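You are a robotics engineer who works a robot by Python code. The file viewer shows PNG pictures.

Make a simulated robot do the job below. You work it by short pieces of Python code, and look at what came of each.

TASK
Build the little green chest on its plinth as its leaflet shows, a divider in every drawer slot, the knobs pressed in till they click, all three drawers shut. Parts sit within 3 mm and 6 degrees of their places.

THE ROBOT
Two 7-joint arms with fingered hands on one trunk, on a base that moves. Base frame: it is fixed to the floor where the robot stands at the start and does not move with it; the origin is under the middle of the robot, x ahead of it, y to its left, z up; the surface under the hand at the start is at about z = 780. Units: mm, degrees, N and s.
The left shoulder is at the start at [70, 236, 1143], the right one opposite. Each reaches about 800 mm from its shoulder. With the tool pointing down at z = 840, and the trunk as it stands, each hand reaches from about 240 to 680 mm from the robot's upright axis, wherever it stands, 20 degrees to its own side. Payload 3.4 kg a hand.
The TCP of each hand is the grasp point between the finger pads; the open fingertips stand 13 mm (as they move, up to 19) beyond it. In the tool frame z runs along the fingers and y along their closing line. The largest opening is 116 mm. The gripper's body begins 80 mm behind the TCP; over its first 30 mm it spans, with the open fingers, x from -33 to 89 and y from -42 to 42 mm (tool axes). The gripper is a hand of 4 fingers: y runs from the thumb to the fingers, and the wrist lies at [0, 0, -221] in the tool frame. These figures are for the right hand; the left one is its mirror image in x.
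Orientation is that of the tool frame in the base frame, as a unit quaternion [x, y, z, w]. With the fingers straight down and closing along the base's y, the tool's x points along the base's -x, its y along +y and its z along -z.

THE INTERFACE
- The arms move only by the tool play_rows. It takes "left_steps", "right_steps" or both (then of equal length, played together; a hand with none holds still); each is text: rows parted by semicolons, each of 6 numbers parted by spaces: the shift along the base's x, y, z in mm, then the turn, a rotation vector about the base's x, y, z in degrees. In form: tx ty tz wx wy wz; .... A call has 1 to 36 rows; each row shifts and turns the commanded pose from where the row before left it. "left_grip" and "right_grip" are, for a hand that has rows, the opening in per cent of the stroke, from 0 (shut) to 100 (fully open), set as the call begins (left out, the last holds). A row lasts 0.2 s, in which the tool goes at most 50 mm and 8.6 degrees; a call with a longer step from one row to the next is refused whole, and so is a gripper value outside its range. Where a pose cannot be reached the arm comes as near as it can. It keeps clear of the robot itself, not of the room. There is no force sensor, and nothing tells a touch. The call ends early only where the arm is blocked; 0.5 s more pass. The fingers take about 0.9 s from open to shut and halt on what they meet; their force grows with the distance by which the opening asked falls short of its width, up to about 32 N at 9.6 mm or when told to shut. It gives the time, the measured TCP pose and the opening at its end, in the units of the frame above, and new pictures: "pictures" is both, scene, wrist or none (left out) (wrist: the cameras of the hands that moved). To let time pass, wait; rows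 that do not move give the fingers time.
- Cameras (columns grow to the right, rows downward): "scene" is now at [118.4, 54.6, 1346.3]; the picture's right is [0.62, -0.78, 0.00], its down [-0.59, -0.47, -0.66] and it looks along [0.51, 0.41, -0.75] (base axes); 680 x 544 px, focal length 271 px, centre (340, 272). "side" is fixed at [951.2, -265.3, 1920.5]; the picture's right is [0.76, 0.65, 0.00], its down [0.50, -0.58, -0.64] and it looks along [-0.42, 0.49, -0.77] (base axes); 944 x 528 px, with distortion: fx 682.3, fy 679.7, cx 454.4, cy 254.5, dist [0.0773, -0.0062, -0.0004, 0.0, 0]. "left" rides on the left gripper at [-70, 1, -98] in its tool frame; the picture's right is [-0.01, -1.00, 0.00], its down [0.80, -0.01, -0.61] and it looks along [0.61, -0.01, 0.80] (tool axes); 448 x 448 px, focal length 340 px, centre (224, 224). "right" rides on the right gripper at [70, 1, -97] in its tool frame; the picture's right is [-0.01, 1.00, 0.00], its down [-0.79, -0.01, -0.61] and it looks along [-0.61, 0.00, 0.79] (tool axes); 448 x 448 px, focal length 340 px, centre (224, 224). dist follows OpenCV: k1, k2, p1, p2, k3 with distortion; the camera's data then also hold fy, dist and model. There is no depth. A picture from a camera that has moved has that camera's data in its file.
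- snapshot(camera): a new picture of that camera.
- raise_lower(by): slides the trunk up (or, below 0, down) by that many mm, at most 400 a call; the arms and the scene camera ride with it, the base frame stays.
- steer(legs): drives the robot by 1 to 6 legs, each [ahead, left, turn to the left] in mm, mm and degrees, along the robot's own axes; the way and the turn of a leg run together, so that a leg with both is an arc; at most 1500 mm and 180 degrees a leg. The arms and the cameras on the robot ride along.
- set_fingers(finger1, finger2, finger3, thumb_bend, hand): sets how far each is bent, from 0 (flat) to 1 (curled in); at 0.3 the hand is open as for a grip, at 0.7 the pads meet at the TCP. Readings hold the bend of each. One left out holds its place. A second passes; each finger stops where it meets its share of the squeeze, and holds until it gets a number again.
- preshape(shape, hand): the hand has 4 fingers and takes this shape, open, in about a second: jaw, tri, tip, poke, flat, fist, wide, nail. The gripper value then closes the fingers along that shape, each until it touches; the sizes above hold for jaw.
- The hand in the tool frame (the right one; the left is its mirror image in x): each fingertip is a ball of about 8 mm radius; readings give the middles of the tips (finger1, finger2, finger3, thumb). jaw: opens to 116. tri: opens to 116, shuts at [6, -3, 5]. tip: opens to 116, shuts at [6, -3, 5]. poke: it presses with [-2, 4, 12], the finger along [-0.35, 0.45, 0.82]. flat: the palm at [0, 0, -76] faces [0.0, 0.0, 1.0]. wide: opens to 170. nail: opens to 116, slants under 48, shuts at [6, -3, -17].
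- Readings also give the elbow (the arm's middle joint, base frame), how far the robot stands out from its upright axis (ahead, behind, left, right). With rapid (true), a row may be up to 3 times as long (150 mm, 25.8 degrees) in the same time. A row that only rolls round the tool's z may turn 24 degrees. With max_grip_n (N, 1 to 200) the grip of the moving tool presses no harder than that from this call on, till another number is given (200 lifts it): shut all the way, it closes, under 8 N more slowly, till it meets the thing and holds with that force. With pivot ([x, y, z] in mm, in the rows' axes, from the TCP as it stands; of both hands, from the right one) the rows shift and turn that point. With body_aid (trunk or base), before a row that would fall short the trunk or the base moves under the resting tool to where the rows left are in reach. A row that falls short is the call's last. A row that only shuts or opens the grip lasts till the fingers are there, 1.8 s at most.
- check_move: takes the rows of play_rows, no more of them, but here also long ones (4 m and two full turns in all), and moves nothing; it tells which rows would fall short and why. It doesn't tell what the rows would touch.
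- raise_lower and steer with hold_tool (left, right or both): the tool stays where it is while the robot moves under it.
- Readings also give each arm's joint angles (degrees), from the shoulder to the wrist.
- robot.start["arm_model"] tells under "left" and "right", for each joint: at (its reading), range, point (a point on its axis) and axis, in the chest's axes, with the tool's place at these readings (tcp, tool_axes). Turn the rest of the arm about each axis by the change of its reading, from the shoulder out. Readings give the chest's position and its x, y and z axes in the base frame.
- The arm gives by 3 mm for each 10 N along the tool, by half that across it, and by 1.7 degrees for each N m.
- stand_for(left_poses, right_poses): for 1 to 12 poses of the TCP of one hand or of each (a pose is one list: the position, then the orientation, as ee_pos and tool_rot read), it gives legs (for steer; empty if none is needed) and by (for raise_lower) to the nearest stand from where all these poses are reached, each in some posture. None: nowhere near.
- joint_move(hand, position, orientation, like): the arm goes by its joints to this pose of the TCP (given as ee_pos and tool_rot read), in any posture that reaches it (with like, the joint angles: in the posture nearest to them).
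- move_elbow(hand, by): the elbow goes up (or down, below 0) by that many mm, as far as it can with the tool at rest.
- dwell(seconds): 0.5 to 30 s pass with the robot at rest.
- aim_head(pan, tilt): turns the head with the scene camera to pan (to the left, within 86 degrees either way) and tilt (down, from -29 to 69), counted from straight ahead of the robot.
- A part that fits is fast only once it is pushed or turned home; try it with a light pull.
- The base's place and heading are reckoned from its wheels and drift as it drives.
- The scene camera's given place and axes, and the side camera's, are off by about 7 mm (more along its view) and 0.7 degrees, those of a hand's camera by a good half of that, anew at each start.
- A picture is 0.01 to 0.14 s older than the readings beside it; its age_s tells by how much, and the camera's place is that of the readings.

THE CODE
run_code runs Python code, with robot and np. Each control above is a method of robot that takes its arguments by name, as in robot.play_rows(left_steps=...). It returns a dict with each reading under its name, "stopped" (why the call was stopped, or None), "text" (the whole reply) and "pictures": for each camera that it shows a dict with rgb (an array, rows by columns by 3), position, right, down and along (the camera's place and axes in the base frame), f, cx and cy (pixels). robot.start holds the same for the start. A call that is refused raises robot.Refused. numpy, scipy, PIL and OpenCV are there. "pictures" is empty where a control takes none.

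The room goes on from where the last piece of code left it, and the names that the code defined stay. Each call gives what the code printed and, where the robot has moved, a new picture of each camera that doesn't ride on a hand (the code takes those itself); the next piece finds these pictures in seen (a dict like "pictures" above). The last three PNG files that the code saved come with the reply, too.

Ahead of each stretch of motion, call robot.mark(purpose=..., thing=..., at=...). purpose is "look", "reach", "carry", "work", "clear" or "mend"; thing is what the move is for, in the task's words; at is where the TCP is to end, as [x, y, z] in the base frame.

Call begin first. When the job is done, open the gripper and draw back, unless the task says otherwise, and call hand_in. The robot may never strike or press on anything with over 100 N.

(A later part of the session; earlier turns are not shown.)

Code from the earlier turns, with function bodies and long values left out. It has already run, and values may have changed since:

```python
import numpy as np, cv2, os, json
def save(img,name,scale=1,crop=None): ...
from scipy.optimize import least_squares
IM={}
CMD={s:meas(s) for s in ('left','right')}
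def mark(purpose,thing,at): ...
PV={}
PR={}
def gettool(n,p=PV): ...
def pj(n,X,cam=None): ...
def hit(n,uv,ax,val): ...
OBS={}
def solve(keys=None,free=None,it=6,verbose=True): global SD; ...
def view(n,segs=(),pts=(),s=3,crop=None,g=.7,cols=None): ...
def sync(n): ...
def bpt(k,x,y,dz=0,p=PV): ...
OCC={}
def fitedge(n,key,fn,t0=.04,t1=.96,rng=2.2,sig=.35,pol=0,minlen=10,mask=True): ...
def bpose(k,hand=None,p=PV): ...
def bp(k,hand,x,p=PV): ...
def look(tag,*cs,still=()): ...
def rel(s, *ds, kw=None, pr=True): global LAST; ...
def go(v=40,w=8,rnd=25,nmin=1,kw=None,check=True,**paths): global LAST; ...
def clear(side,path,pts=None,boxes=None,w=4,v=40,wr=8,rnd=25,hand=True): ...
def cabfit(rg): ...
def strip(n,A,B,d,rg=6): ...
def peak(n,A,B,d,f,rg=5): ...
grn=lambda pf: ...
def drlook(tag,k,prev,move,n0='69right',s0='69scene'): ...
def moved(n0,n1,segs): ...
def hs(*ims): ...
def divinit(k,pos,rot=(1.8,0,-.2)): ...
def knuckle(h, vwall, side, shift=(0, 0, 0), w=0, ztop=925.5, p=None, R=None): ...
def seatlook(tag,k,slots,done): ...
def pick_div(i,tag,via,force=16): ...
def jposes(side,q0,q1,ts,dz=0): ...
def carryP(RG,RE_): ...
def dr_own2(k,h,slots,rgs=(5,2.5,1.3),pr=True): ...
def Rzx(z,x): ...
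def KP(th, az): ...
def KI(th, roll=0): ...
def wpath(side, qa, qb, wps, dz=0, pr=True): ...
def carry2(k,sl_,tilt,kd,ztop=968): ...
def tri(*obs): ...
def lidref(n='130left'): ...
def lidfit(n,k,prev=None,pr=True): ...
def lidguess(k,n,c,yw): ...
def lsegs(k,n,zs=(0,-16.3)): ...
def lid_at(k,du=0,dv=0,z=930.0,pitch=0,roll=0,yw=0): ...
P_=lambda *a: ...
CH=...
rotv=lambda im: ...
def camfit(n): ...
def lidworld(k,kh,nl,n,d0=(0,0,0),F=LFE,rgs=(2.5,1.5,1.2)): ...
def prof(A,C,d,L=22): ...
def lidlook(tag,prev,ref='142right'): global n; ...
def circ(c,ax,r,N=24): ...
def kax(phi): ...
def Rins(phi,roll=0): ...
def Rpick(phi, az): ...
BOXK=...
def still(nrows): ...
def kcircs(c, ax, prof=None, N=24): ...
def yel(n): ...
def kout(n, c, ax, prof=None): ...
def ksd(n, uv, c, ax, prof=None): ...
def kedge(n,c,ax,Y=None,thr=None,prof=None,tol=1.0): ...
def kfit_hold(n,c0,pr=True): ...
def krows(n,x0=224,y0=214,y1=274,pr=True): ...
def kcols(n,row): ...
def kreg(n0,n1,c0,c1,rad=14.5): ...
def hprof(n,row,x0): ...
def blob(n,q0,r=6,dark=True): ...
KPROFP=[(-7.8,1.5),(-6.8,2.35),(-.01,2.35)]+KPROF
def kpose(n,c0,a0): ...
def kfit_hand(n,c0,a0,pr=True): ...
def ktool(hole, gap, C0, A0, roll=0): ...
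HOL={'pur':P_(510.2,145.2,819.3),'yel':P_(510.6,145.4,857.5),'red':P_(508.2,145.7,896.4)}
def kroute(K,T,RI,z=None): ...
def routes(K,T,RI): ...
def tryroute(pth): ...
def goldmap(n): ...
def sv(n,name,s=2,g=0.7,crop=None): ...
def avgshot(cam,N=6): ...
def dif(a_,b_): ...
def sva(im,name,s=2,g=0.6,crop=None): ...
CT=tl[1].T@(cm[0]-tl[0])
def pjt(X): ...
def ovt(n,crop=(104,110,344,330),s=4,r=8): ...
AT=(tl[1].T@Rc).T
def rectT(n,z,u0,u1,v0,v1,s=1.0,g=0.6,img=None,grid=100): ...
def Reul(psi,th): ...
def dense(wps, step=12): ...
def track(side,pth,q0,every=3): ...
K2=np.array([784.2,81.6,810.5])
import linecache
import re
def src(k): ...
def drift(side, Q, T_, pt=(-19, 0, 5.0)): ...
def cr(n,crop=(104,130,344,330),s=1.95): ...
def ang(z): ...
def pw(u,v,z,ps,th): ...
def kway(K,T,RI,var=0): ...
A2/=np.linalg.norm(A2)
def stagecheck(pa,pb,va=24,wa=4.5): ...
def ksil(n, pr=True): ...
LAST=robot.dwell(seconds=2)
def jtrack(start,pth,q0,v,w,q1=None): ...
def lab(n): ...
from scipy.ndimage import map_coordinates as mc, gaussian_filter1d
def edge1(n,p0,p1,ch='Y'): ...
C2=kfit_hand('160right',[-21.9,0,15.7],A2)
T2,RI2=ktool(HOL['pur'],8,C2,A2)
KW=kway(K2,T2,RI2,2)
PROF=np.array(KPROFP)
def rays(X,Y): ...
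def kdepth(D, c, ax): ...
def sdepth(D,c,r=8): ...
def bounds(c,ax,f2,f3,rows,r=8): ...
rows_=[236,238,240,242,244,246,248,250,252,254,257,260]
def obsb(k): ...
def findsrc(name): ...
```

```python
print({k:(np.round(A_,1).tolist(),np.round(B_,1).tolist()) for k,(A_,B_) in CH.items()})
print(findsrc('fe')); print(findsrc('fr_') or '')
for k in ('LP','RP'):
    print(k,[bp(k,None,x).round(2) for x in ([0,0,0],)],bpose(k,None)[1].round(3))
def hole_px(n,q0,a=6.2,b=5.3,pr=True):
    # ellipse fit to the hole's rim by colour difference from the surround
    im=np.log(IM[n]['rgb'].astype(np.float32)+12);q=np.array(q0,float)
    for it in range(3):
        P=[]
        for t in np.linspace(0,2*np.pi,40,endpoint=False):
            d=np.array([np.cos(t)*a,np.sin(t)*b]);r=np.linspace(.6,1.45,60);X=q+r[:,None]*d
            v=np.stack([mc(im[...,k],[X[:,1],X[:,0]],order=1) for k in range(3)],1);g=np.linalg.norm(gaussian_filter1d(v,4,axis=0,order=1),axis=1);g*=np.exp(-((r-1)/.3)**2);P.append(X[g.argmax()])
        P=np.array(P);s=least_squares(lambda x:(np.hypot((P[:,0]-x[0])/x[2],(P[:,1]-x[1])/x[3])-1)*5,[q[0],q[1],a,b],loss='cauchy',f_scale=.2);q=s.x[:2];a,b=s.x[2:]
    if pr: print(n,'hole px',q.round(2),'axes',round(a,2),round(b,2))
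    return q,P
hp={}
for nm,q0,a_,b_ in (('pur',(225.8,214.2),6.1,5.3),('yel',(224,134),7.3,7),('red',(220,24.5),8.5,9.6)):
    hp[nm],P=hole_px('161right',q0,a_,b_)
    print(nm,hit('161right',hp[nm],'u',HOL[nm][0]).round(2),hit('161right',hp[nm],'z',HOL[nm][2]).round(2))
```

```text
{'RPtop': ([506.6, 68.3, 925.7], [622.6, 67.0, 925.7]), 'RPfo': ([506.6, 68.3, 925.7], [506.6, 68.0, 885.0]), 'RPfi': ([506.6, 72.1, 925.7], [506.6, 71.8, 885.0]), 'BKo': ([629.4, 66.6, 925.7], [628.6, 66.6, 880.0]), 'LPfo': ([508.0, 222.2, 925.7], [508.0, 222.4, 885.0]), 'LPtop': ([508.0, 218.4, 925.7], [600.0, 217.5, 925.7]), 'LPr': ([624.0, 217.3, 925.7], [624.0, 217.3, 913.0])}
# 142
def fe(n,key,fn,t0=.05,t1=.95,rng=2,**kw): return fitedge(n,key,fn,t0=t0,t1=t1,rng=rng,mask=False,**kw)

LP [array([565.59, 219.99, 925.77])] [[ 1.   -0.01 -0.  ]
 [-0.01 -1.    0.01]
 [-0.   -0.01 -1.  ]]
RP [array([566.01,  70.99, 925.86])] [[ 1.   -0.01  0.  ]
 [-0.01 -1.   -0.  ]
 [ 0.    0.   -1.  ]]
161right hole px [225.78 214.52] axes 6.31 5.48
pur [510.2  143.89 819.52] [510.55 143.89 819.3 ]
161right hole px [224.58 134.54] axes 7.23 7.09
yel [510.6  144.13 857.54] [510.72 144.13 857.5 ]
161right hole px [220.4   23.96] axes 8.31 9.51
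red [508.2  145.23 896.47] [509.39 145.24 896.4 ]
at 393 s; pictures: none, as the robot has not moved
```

```python
def yfns(k='Y2',h=29.89):
    f=lambda sb,dz,p:bpt(k,-p[k+'.a'],sb*p[k+'.b'],dz,p)
    return {k+'fl':lambda p:(f(1,0,p),f(1,-h,p)),k+'fr':lambda p:(f(-1,0,p),f(-1,-h,p)),k+'ft':lambda p:(f(1,0,p),f(-1,0,p)),k+'fb':lambda p:(f(1,-h,p),f(-1,-h,p))}
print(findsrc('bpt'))
def frontfit(n,k='Y2',use='lrtb',pr=True):
    for q in [q for q in OBS if q[0]==n]: del OBS[q]
    OCC[n]=[];F=yfns(k)
    for rg in (4,1.5,1.0):
        for key,fn in F.items():
            if key[-1] in use: fitedge(n,key,fn,t0=.03,t1=.97,rng=rg,minlen=6)
        solve([q for q in OBS if q[0]==n],free=lambda u:u.startswith('i_'+n+'_'),verbose=False)
    if pr: print(n,np.array([PV[f'i_{n}_{i}'] for i in range(6)]).round(2),[(q[1],float(np.abs(OBS[q](PV)).max().round(2))) for q in OBS if q[0]==n],gettool(n)[0].round(2))
frontfit('161right')
Fy=yfns(); segs=[f(PV) for f in Fy.values()]+[f(PV) for f in yfns('R3').values()]+[f(PV) for f in yfns('P2').values()]
yf=(Fy['Y2ft'](PV)[0]+Fy['Y2ft'](PV)[1])/2;print('yellow front top mid',yf)
for nm in hp: print(nm,hit('161right',hp[nm],'u',yf[0]).round(2),hit('161right',hp[nm],'z',{'pur':818.4,'yel':857.3,'red':896.3}[nm]).round(2))
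save(view('161right',segs,s=4,g=.6),'a.png')
```

```text
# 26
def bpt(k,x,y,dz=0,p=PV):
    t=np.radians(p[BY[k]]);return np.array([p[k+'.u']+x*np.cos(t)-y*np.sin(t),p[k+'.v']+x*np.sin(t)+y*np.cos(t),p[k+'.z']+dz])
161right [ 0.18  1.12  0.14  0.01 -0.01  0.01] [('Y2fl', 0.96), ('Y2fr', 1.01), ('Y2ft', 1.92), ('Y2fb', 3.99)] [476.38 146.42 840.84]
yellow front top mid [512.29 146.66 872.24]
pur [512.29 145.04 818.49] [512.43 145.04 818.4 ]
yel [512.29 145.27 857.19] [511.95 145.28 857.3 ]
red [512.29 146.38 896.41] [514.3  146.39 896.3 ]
at 393 s; pictures: a.png
```

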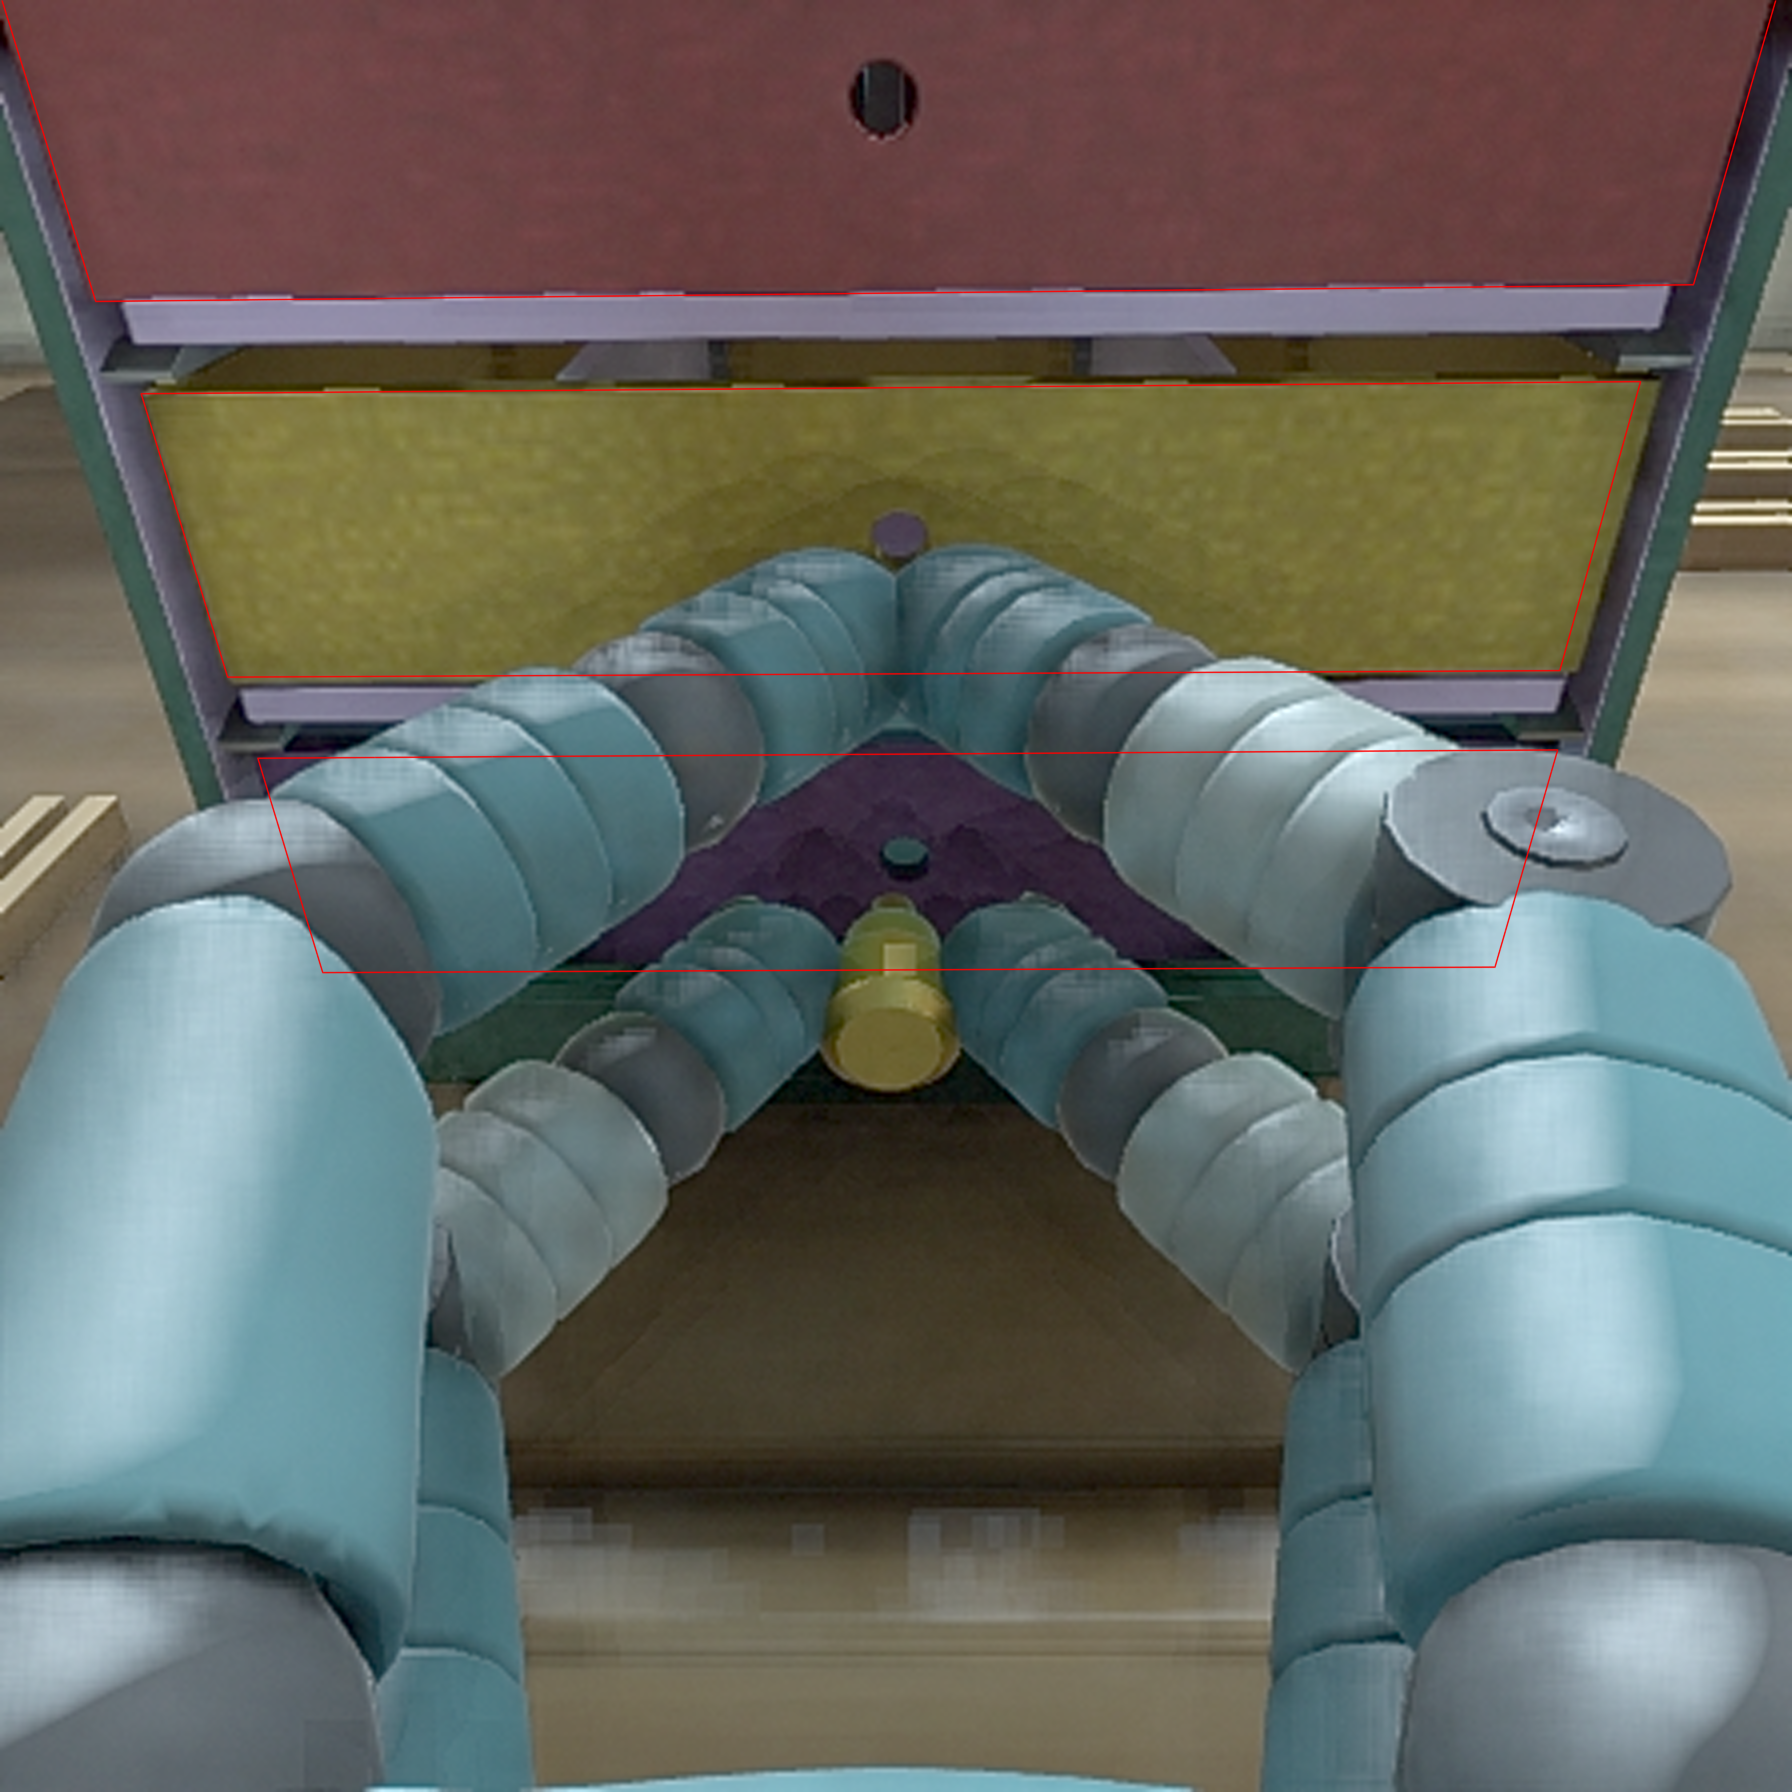

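```python
def frontrel(n,ks=('Y2','R3'),rgs=(5,1.5,1.0),use={'Y2':'lrtb','R3':'lrb','P2':'lrtb'},pr=True):
    for q in [q for q in OBS if q[0]==n]: del OBS[q]
    OCC[n]=[]
    for k in ks:
        for s_ in 'uvzy': PR[f'{k}.{s_}']=(PV[f'{k}.{s_}'],3 if s_!='y' else 1)
        F=yfns(k)
        for rg in rgs:
            for key,fn in F.items():
                if key[-1] in use[k]: fitedge(n,key,fn,t0=.03,t1=.97,rng=rg,minlen=6)
            solve([q for q in OBS if q[0]==n and q[1].startswith(k)],free=lambda u:u in [f'{k}.{s_}' for s_ in 'uvzy'],verbose=False)
        m=(F[k+'ft'](PV)[0]+F[k+'ft'](PV)[1])/2
        if pr: print(n,k,'front top mid',m.round(2),'yaw',round(PV[k+'.y'],2),[(q[1],float(np.abs(OBS[q](PV)).max().round(2))) for q in OBS if q[0]==n and q[1].startswith(k)])
def fmid(k): F=yfns(k);return (F[k+'ft'](PV)[0]+F[k+'ft'](PV)[1])/2
for i in range(6): PV[f'i_161right_{i}']=0.
PV['Y2.u']=566.3;PV['Y2.v']=143.2
frontrel('161right')
for nm,k in (('yel','Y2'),('red','R3')): print(nm,hit('161right',hp[nm],'u',fmid(k)[0]).round(2))
for u in (509.5,510,510.5,511,511.5): print(hit('161right',hp['pur'],'u',u).round(2))
segs=[f(PV) for k in ('Y2','R3') for f in yfns(k).values()]
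save(view('161right',segs,s=4.2,g=.6,crop=(0,0,448,290)),'a.png')
```

```text
161right Y2 front top mid [510.23 143.99 872.52] yaw -0.36 [('Y2fl', 0.78), ('Y2fr', 0.26), ('Y2ft', 1.78), ('Y2fb', 3.54)]
161right R3 front top mid [506.19 146.77 911.48] yaw -1.1 [('R3fl', 0.06), ('R3fr', 0.13), ('R3fb', 0.18)]
yel [510.23 144.13 857.67]
red [506.19 145.23 896.58]
[509.5  143.9  819.95]
[510.   143.89 819.64]
[510.5  143.89 819.33]
[511.   143.89 819.02]
[511.5  143.88 818.7 ]
at 393 s; pictures: a.png
```

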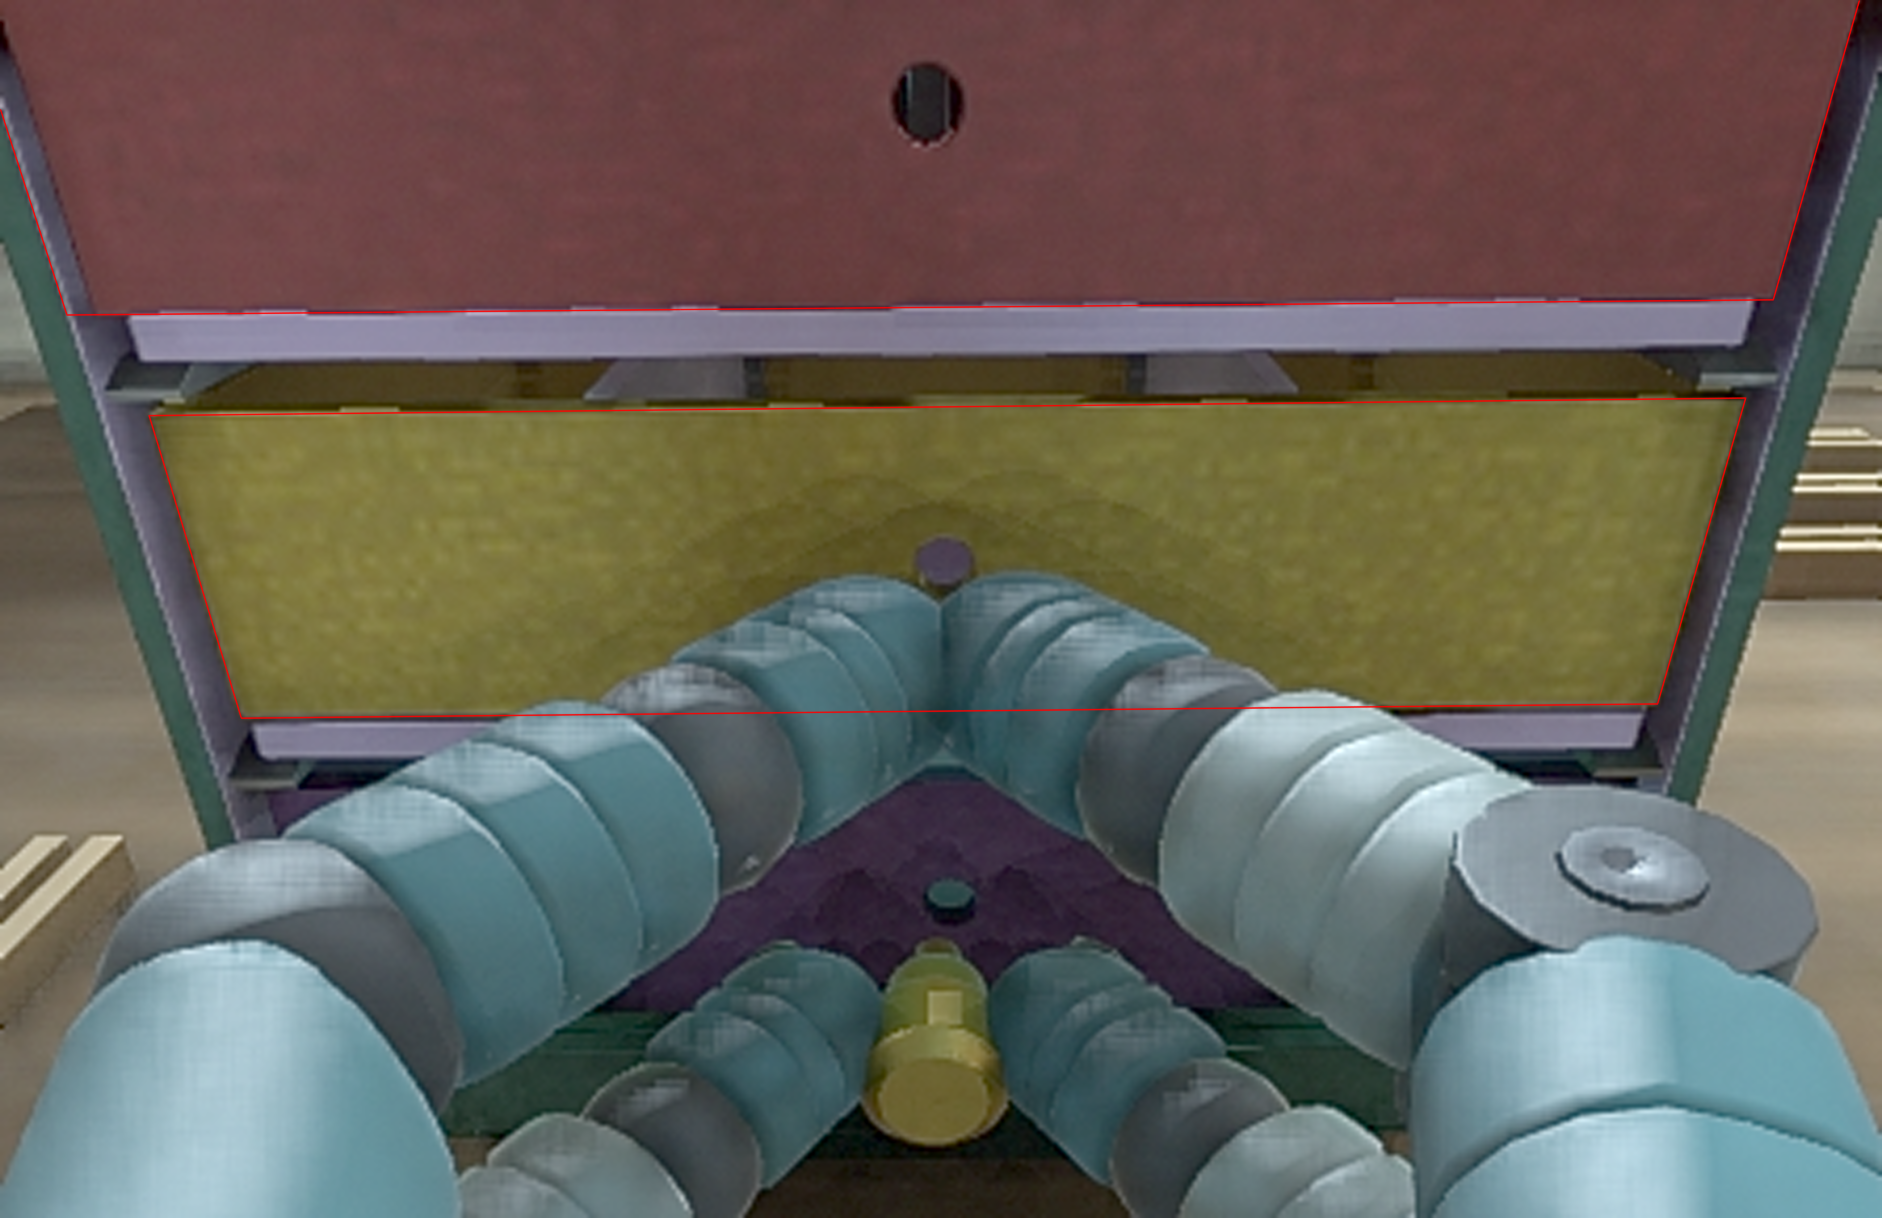

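```python
def kfull(n,c0,a0,g0=12.2,pr=True,bias=.3):
    rows=[238,240,242,244,246,248,250,252,254,257,260]
    ob=np.array([[edge1(n,(201,r_),(215,r_),'RB')[0],edge1(n,(231,r_),(245,r_),'RB')[0]] for r_ in rows])
    c,ax=kpose(n,c0,a0);P=kedge(n,c,ax,prof=KPROFP,tol=1.0);q=pj(n,c);P=P[(P[:,1]<q[1]-1)|(P[:,1]>q[1]+32)]
    p,R=gettool(n)
    def un(x):
        a_=np.array([x[3],x[4],1.]);return np.array(x[:3]),a_/np.linalg.norm(a_)
    def bsm(c_,a_,g,yc):
        return bounds(c_,a_,(-19,yc+g,4.7),(-19,yc-g,4.7),rows)
    def f(x):
        c_,a_=un(x);yc=c_[1]-a_[1]*10
        b_=bsm(c_,a_,x[5],yc)+[-bias,bias]
        return np.r_[np.nan_to_num(b_-ob).ravel()/.4,(ksd(n,P,p+R@c_,R@a_,KPROFP)+.1)/.25/np.sqrt(len(P)/15),(x[2]-c0[2])/.7,(x[3]-a0[0])/.04,(x[5]-g0)/.3]
    s=least_squares(f,np.r_[c0,a0[0]/a0[2],a0[1]/a0[2],g0],diff_step=None,jac=lambda x:np.stack([(f(x+e)-f(x-e))/(2*e.sum()) for e in np.diag([.15,.15,.15,.01,.01,.1])],1),loss='soft_l1',max_nfev=15)
    c_,a_=un(s.x)
    if pr: print(n,'shoulder',c_.round(2),'axis',a_.round(3),'g',s.x[5].round(2),'tip in tool',(c_+7.8*a_).round(2),'rms',np.sqrt(np.mean(s.fun**2)).round(2))
    return c_,a_
kfull('157right',np.array([-20.4,-.4,14.9]),A2,12.6);kfull('159right',np.array([-21,-.2,14.9]),A2,12.4);kfull('160right',np.array([-21.4,0,14.9]),A2,12.4)
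C2,A2b=kfull('161right',np.array([-22.,-.6,14.9]),A2)
c,ax=kpose('161right',C2,A2b);tip=c+7.8*ax;hole=hit('161right',hp['pur'],'z',818.8)
print('tip',tip.round(2),'axis',ax.round(3),'hole',hole.round(2),'diff',(hole-tip).round(2))
save(hs(view('161right',s=12,crop=(195,200,255,278),g=.6),view('161right',circ(hole,[1,0,0],2.8)+kcircs(c,ax,prof=KPROFP),s=12,crop=(195,200,255,278),g=.6)),'b.png')
```

```text
157right shoulder [-20.23  -0.32  15.01] axis [-0.06  0.02  1.  ] g 12.7 tip in tool [-20.71  -0.15  22.79] rms 0.67
159right shoulder [-20.5   -0.07  14.6 ] axis [-0.05  0.03  1.  ] g 12.39 tip in tool [-20.92   0.14  22.39] rms 0.61
160right shoulder [-20.85   0.09  14.38] axis [-0.07  0.02  1.  ] g 12.53 tip in tool [-21.39   0.28  22.16] rms 0.57
161right shoulder [-22.06  -0.42  14.28] axis [-0.07  0.01  1.  ] g 12.15 tip in tool [-22.63  -0.39  22.06] rms 0.45
tip [499.93 145.4  819.82] axis [ 1.   -0.01  0.  ] hole [511.35 143.88 818.8 ] diff [11.42 -1.52 -1.02]
at 393 s; pictures: b.png
```

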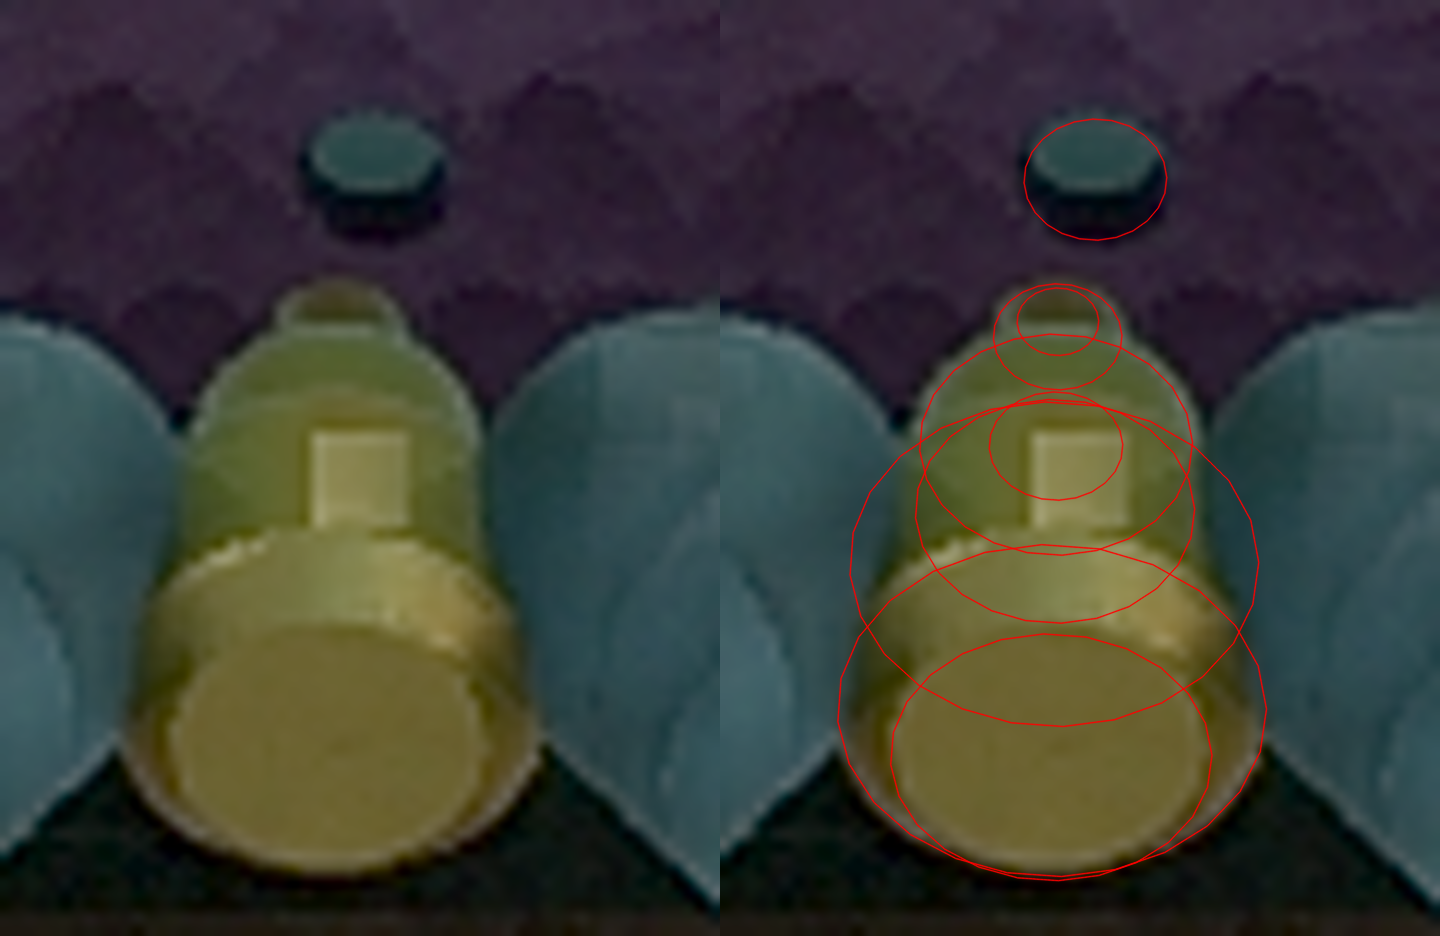

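```python
sync('161right')
mark('work','knob',CMD['right'][0]+[19.5,-1.5,-1])
rel('right',(2.5,-.8,-.6),(3.5,-.7,-.45),(3.2,0,0))
def kcheck(tag,C_,A_,nm='pur',zh=818.8,q0=None,s=12):
    look(tag,'right');n=tag+'right'
    C_,A_=kfull(n,C_,A_);c,ax=kpose(n,C_,A_);print('tip',(c+7.8*ax).round(2),'axis',ax.round(3),'tool',gettool(n)[0].round(2))
    return n,C_,A_
nn,C2,A2b=kcheck('162',C2,A2b)
frontrel(nn,ks=('Y2',))
save(hs(view(nn,s=12,crop=(195,200,255,278),g=.55),view(nn,kcircs(*kpose(nn,C2,A2b),prof=KPROFP),s=12,crop=(195,200,255,278),g=.55)),'b.png')
save(view(nn,[f(PV) for f in yfns('Y2').values()],s=4.2,g=.6,crop=(0,0,448,290)),'a.png')
```

```text
right [485.2 145.2 838.5] err [-0.2  1.4 -1.1] rot [-0.1  0.1 -0.1] w 3.0 q [ -4  21 -89 102  83  98   9] 
162right shoulder [-22.05  -0.38  14.19] axis [-0.07  0.01  1.  ] g 12.15 tip in tool [-22.61  -0.32  21.97] rms 0.44
tip [508.89 144.42 816.81] axis [ 1.   -0.01  0.01] tool [485.24 144.31 837.66]
162right Y2 front top mid [510.45 144.32 871.84] yaw -0.54 [('Y2fl', 0.2), ('Y2fr', 0.23), ('Y2ft', 0.58), ('Y2fb', 0.68)]
at 395 s; pictures: scene, side, b.png, a.png
```

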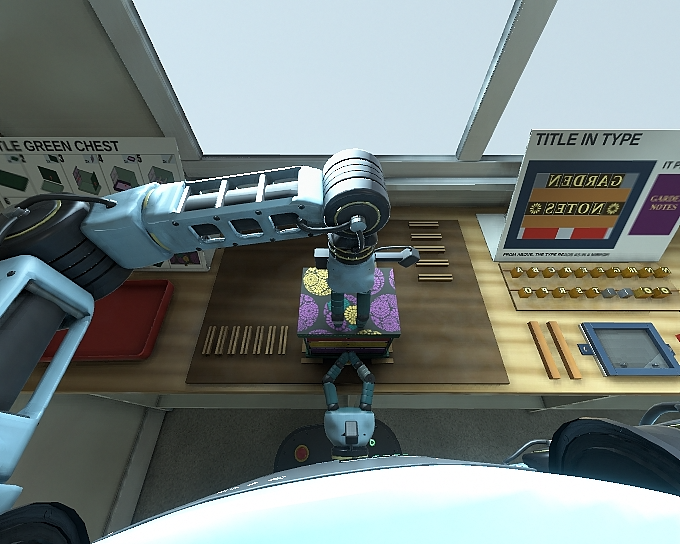

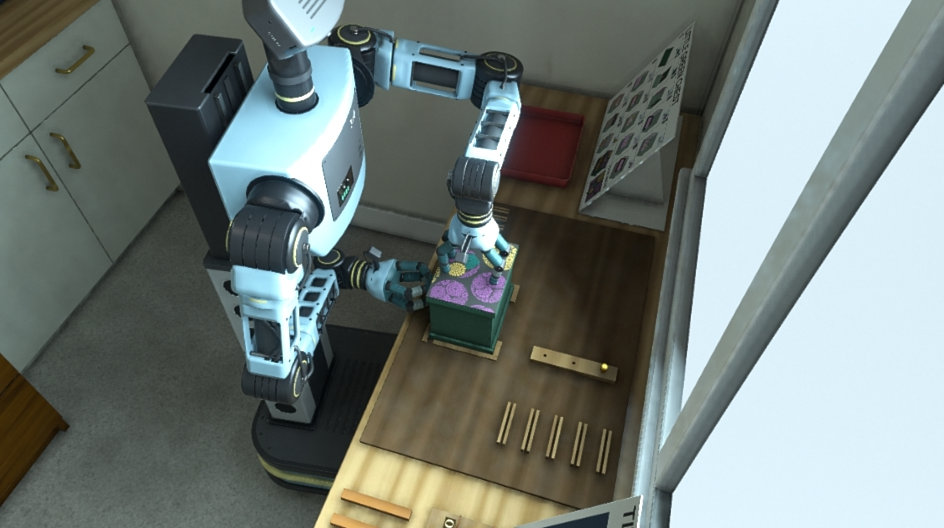

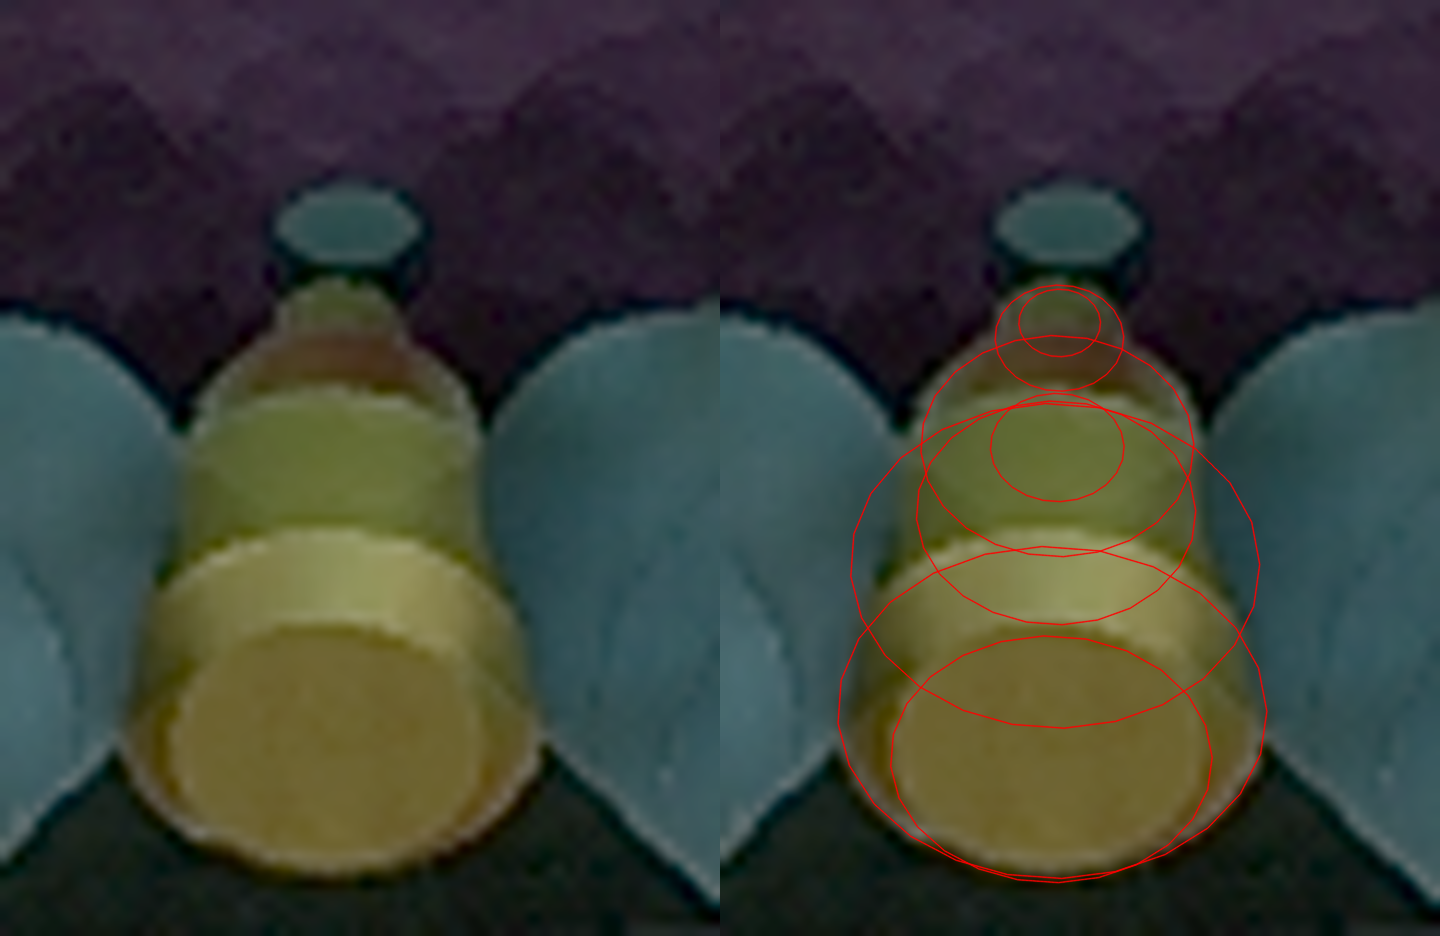

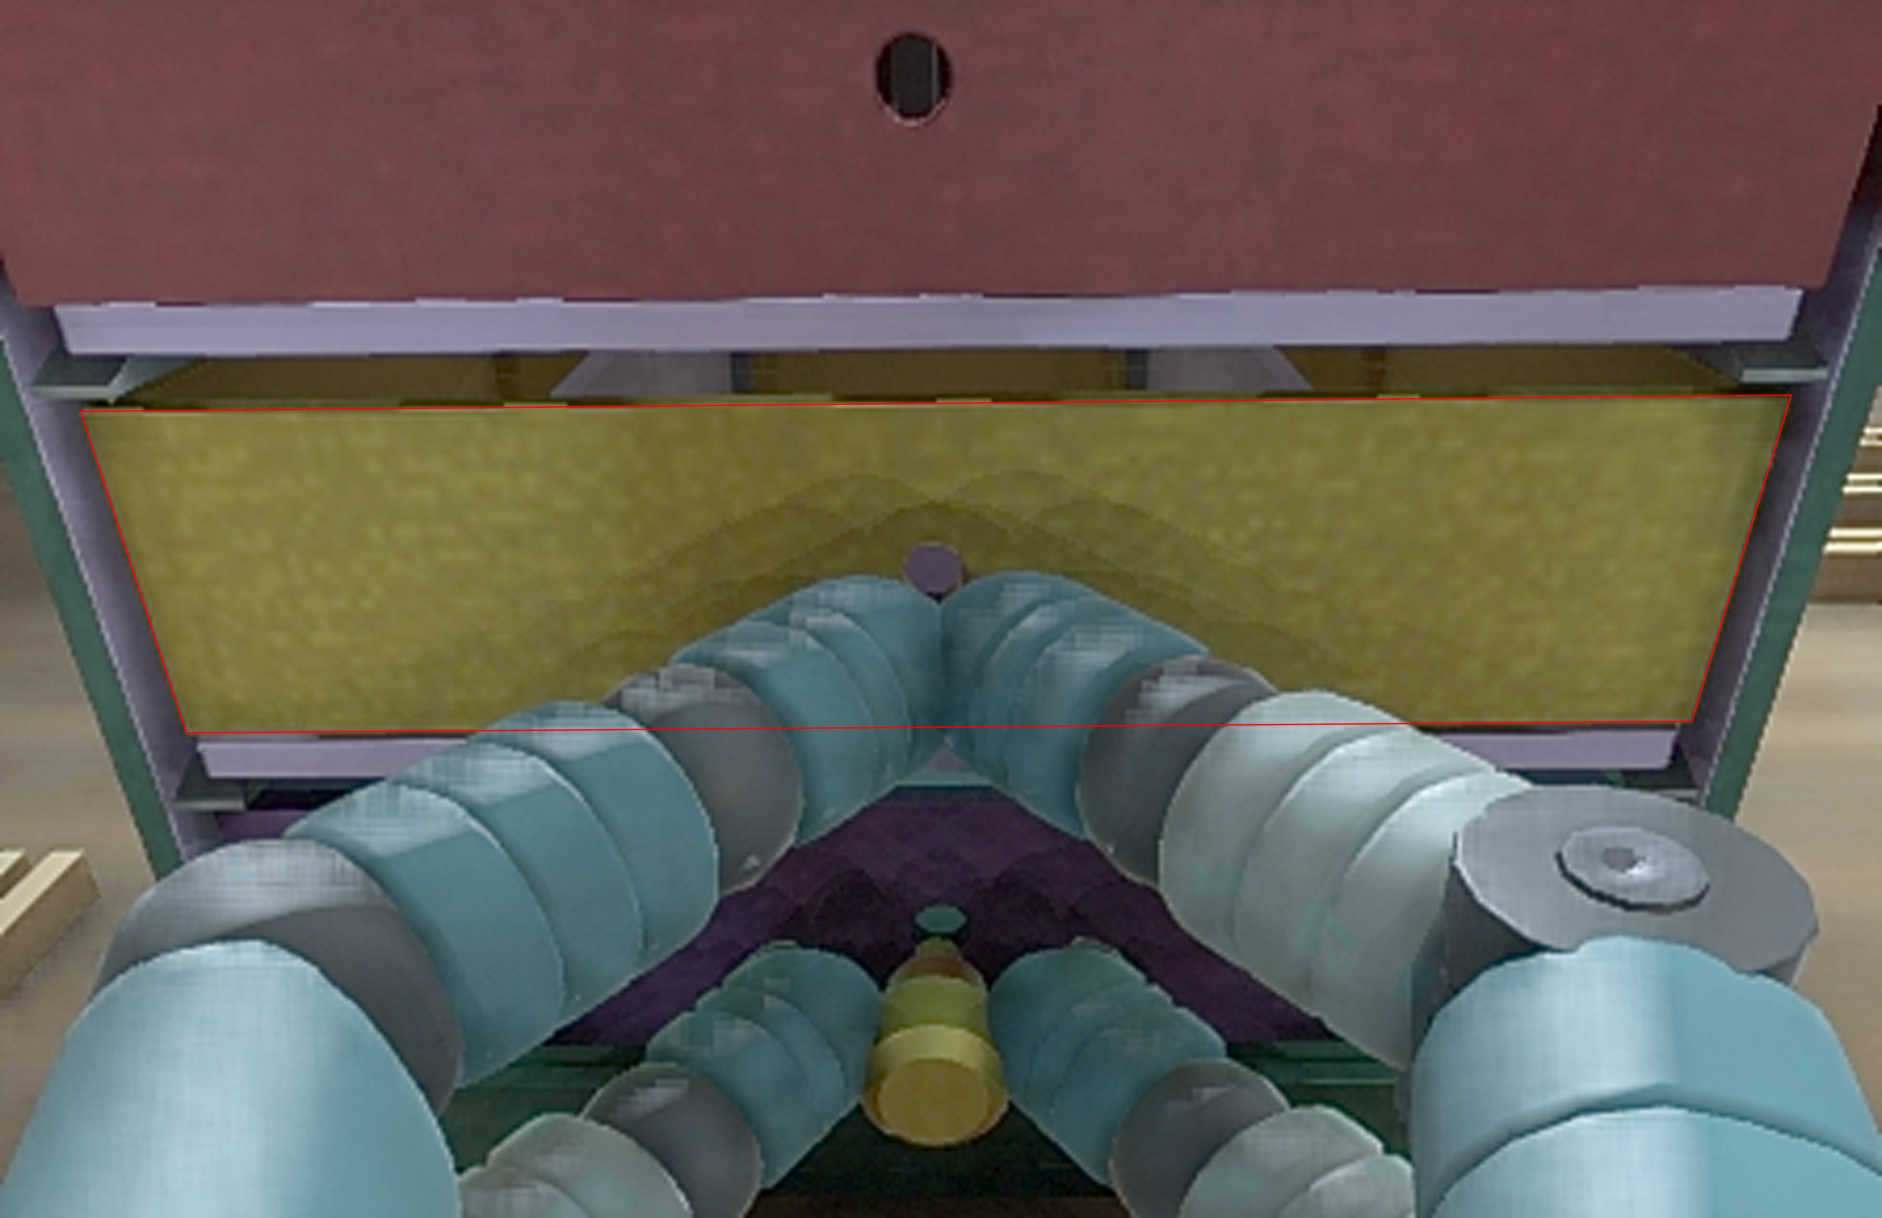

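```python
rel('right',(.5,-.15,.6),(.5,-.1,.5))
nn,C2,A2b=kcheck('163',C2,A2b)
frontrel(nn,ks=('Y2',),rgs=(2.5,1.2,1))
def gapto(n,C_,A_,dh=(1.12,-.11,-53.72),k='Y2'):
    c,ax=kpose(n,C_,A_);d=fmid(k)+dh-(c+7.8*ax+[0,0,.2]);print('hole - tip',d.round(2));return d
d=gapto(nn,C2,A2b)
save(hs(view(nn,s=12,crop=(195,200,255,278),g=.55),view(nn,circ(fmid('Y2')+[1.12,-.11,-53.72],[1,0,0],2.8)+kcircs(*kpose(nn,C2,A2b),prof=KPROFP),s=12,crop=(195,200,255,278),g=.55)),'b.png')
```

```text
right [486.6 144.5 840.8] err [0.2 1.  0.1] rot [-0.1  0.2  0.1] w 3.0 q [ -4  22 -89 102  83  98   8] 
163right shoulder [-22.77  -0.46  13.79] axis [-0.14  0.    0.99] g 12.01 tip in tool [-23.9   -0.44  21.51] rms 0.54
tip [509.83 145.16 818.23] axis [ 1.   -0.01 -0.07] tool [486.58 144.89 840.45]
163right Y2 front top mid [510.48 145.23 872.73] yaw -0.53 [('Y2fl', 0.32), ('Y2fr', 0.44), ('Y2ft', 1.31), ('Y2fb', 1.58)]
hole - tip [ 1.78 -0.04  0.57]
at 396 s; pictures: scene, side, b.png
```

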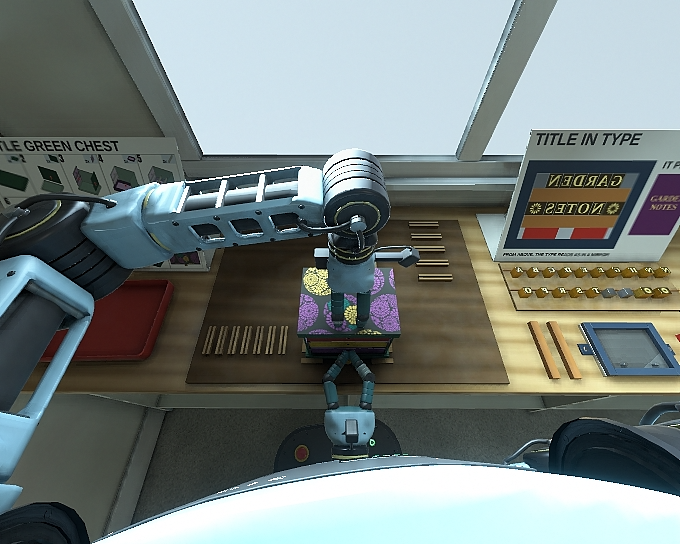

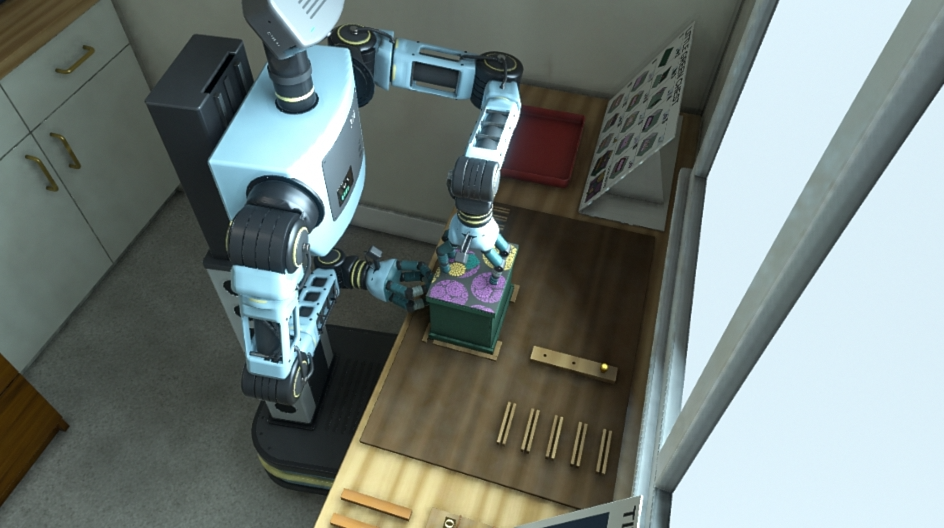

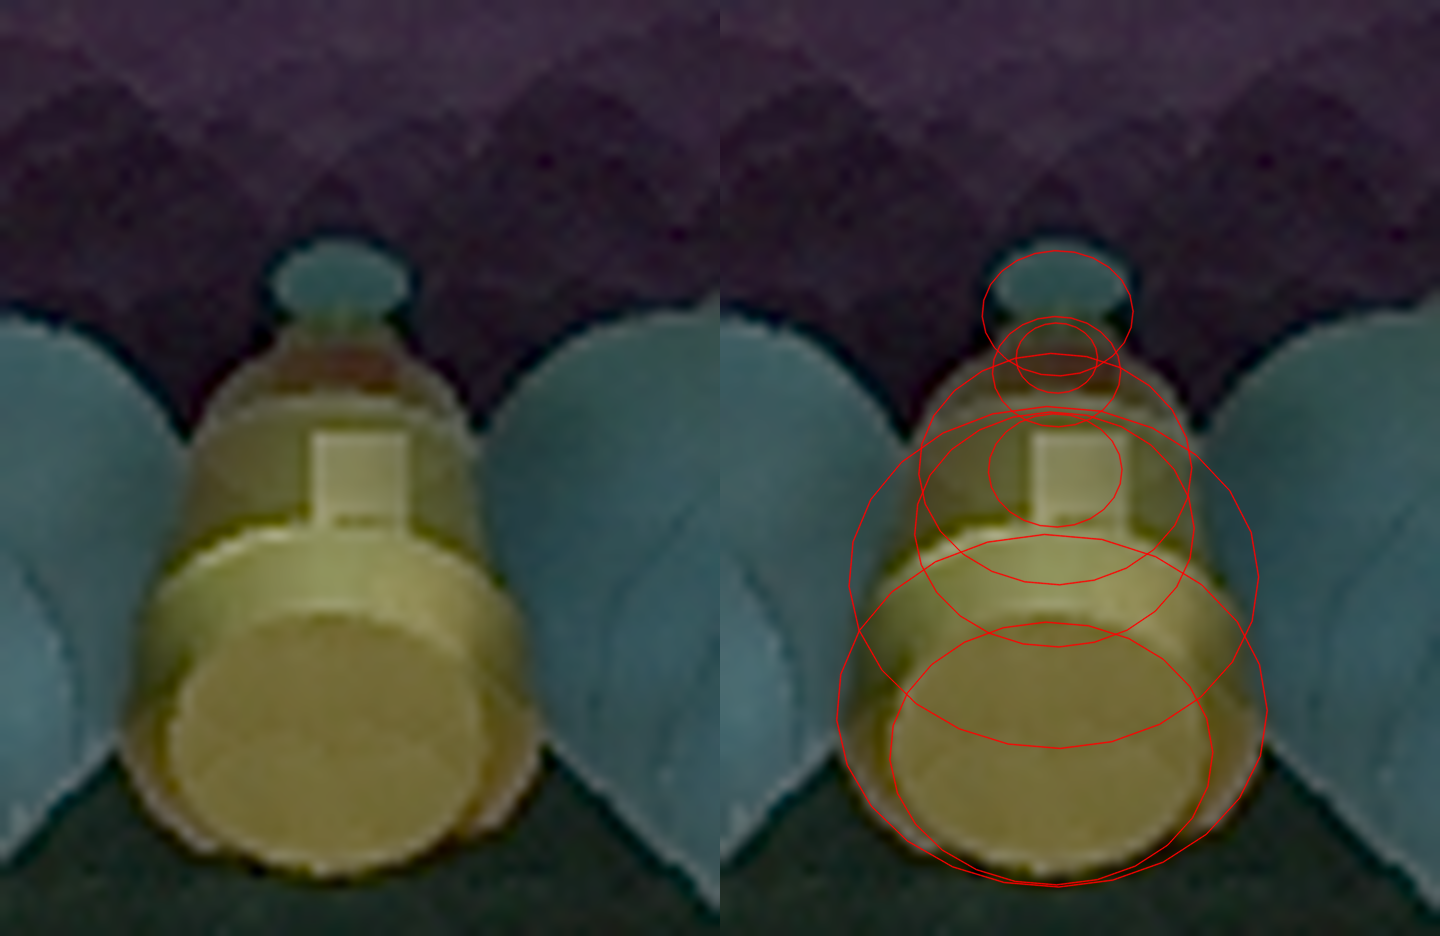

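```python
save(np.vstack([hs(view(k,s=7.5,crop=(35,165,160,265),g=.45),view(k,s=7.5,crop=(290,165,415,265),g=.45)) for k in ('153right','163right')]),'a.png')
save(view('146right',s=8,crop=(70,150,230,280),g=.5),'b.png')
```

```text
at 396 s; pictures: a.png, b.png
```

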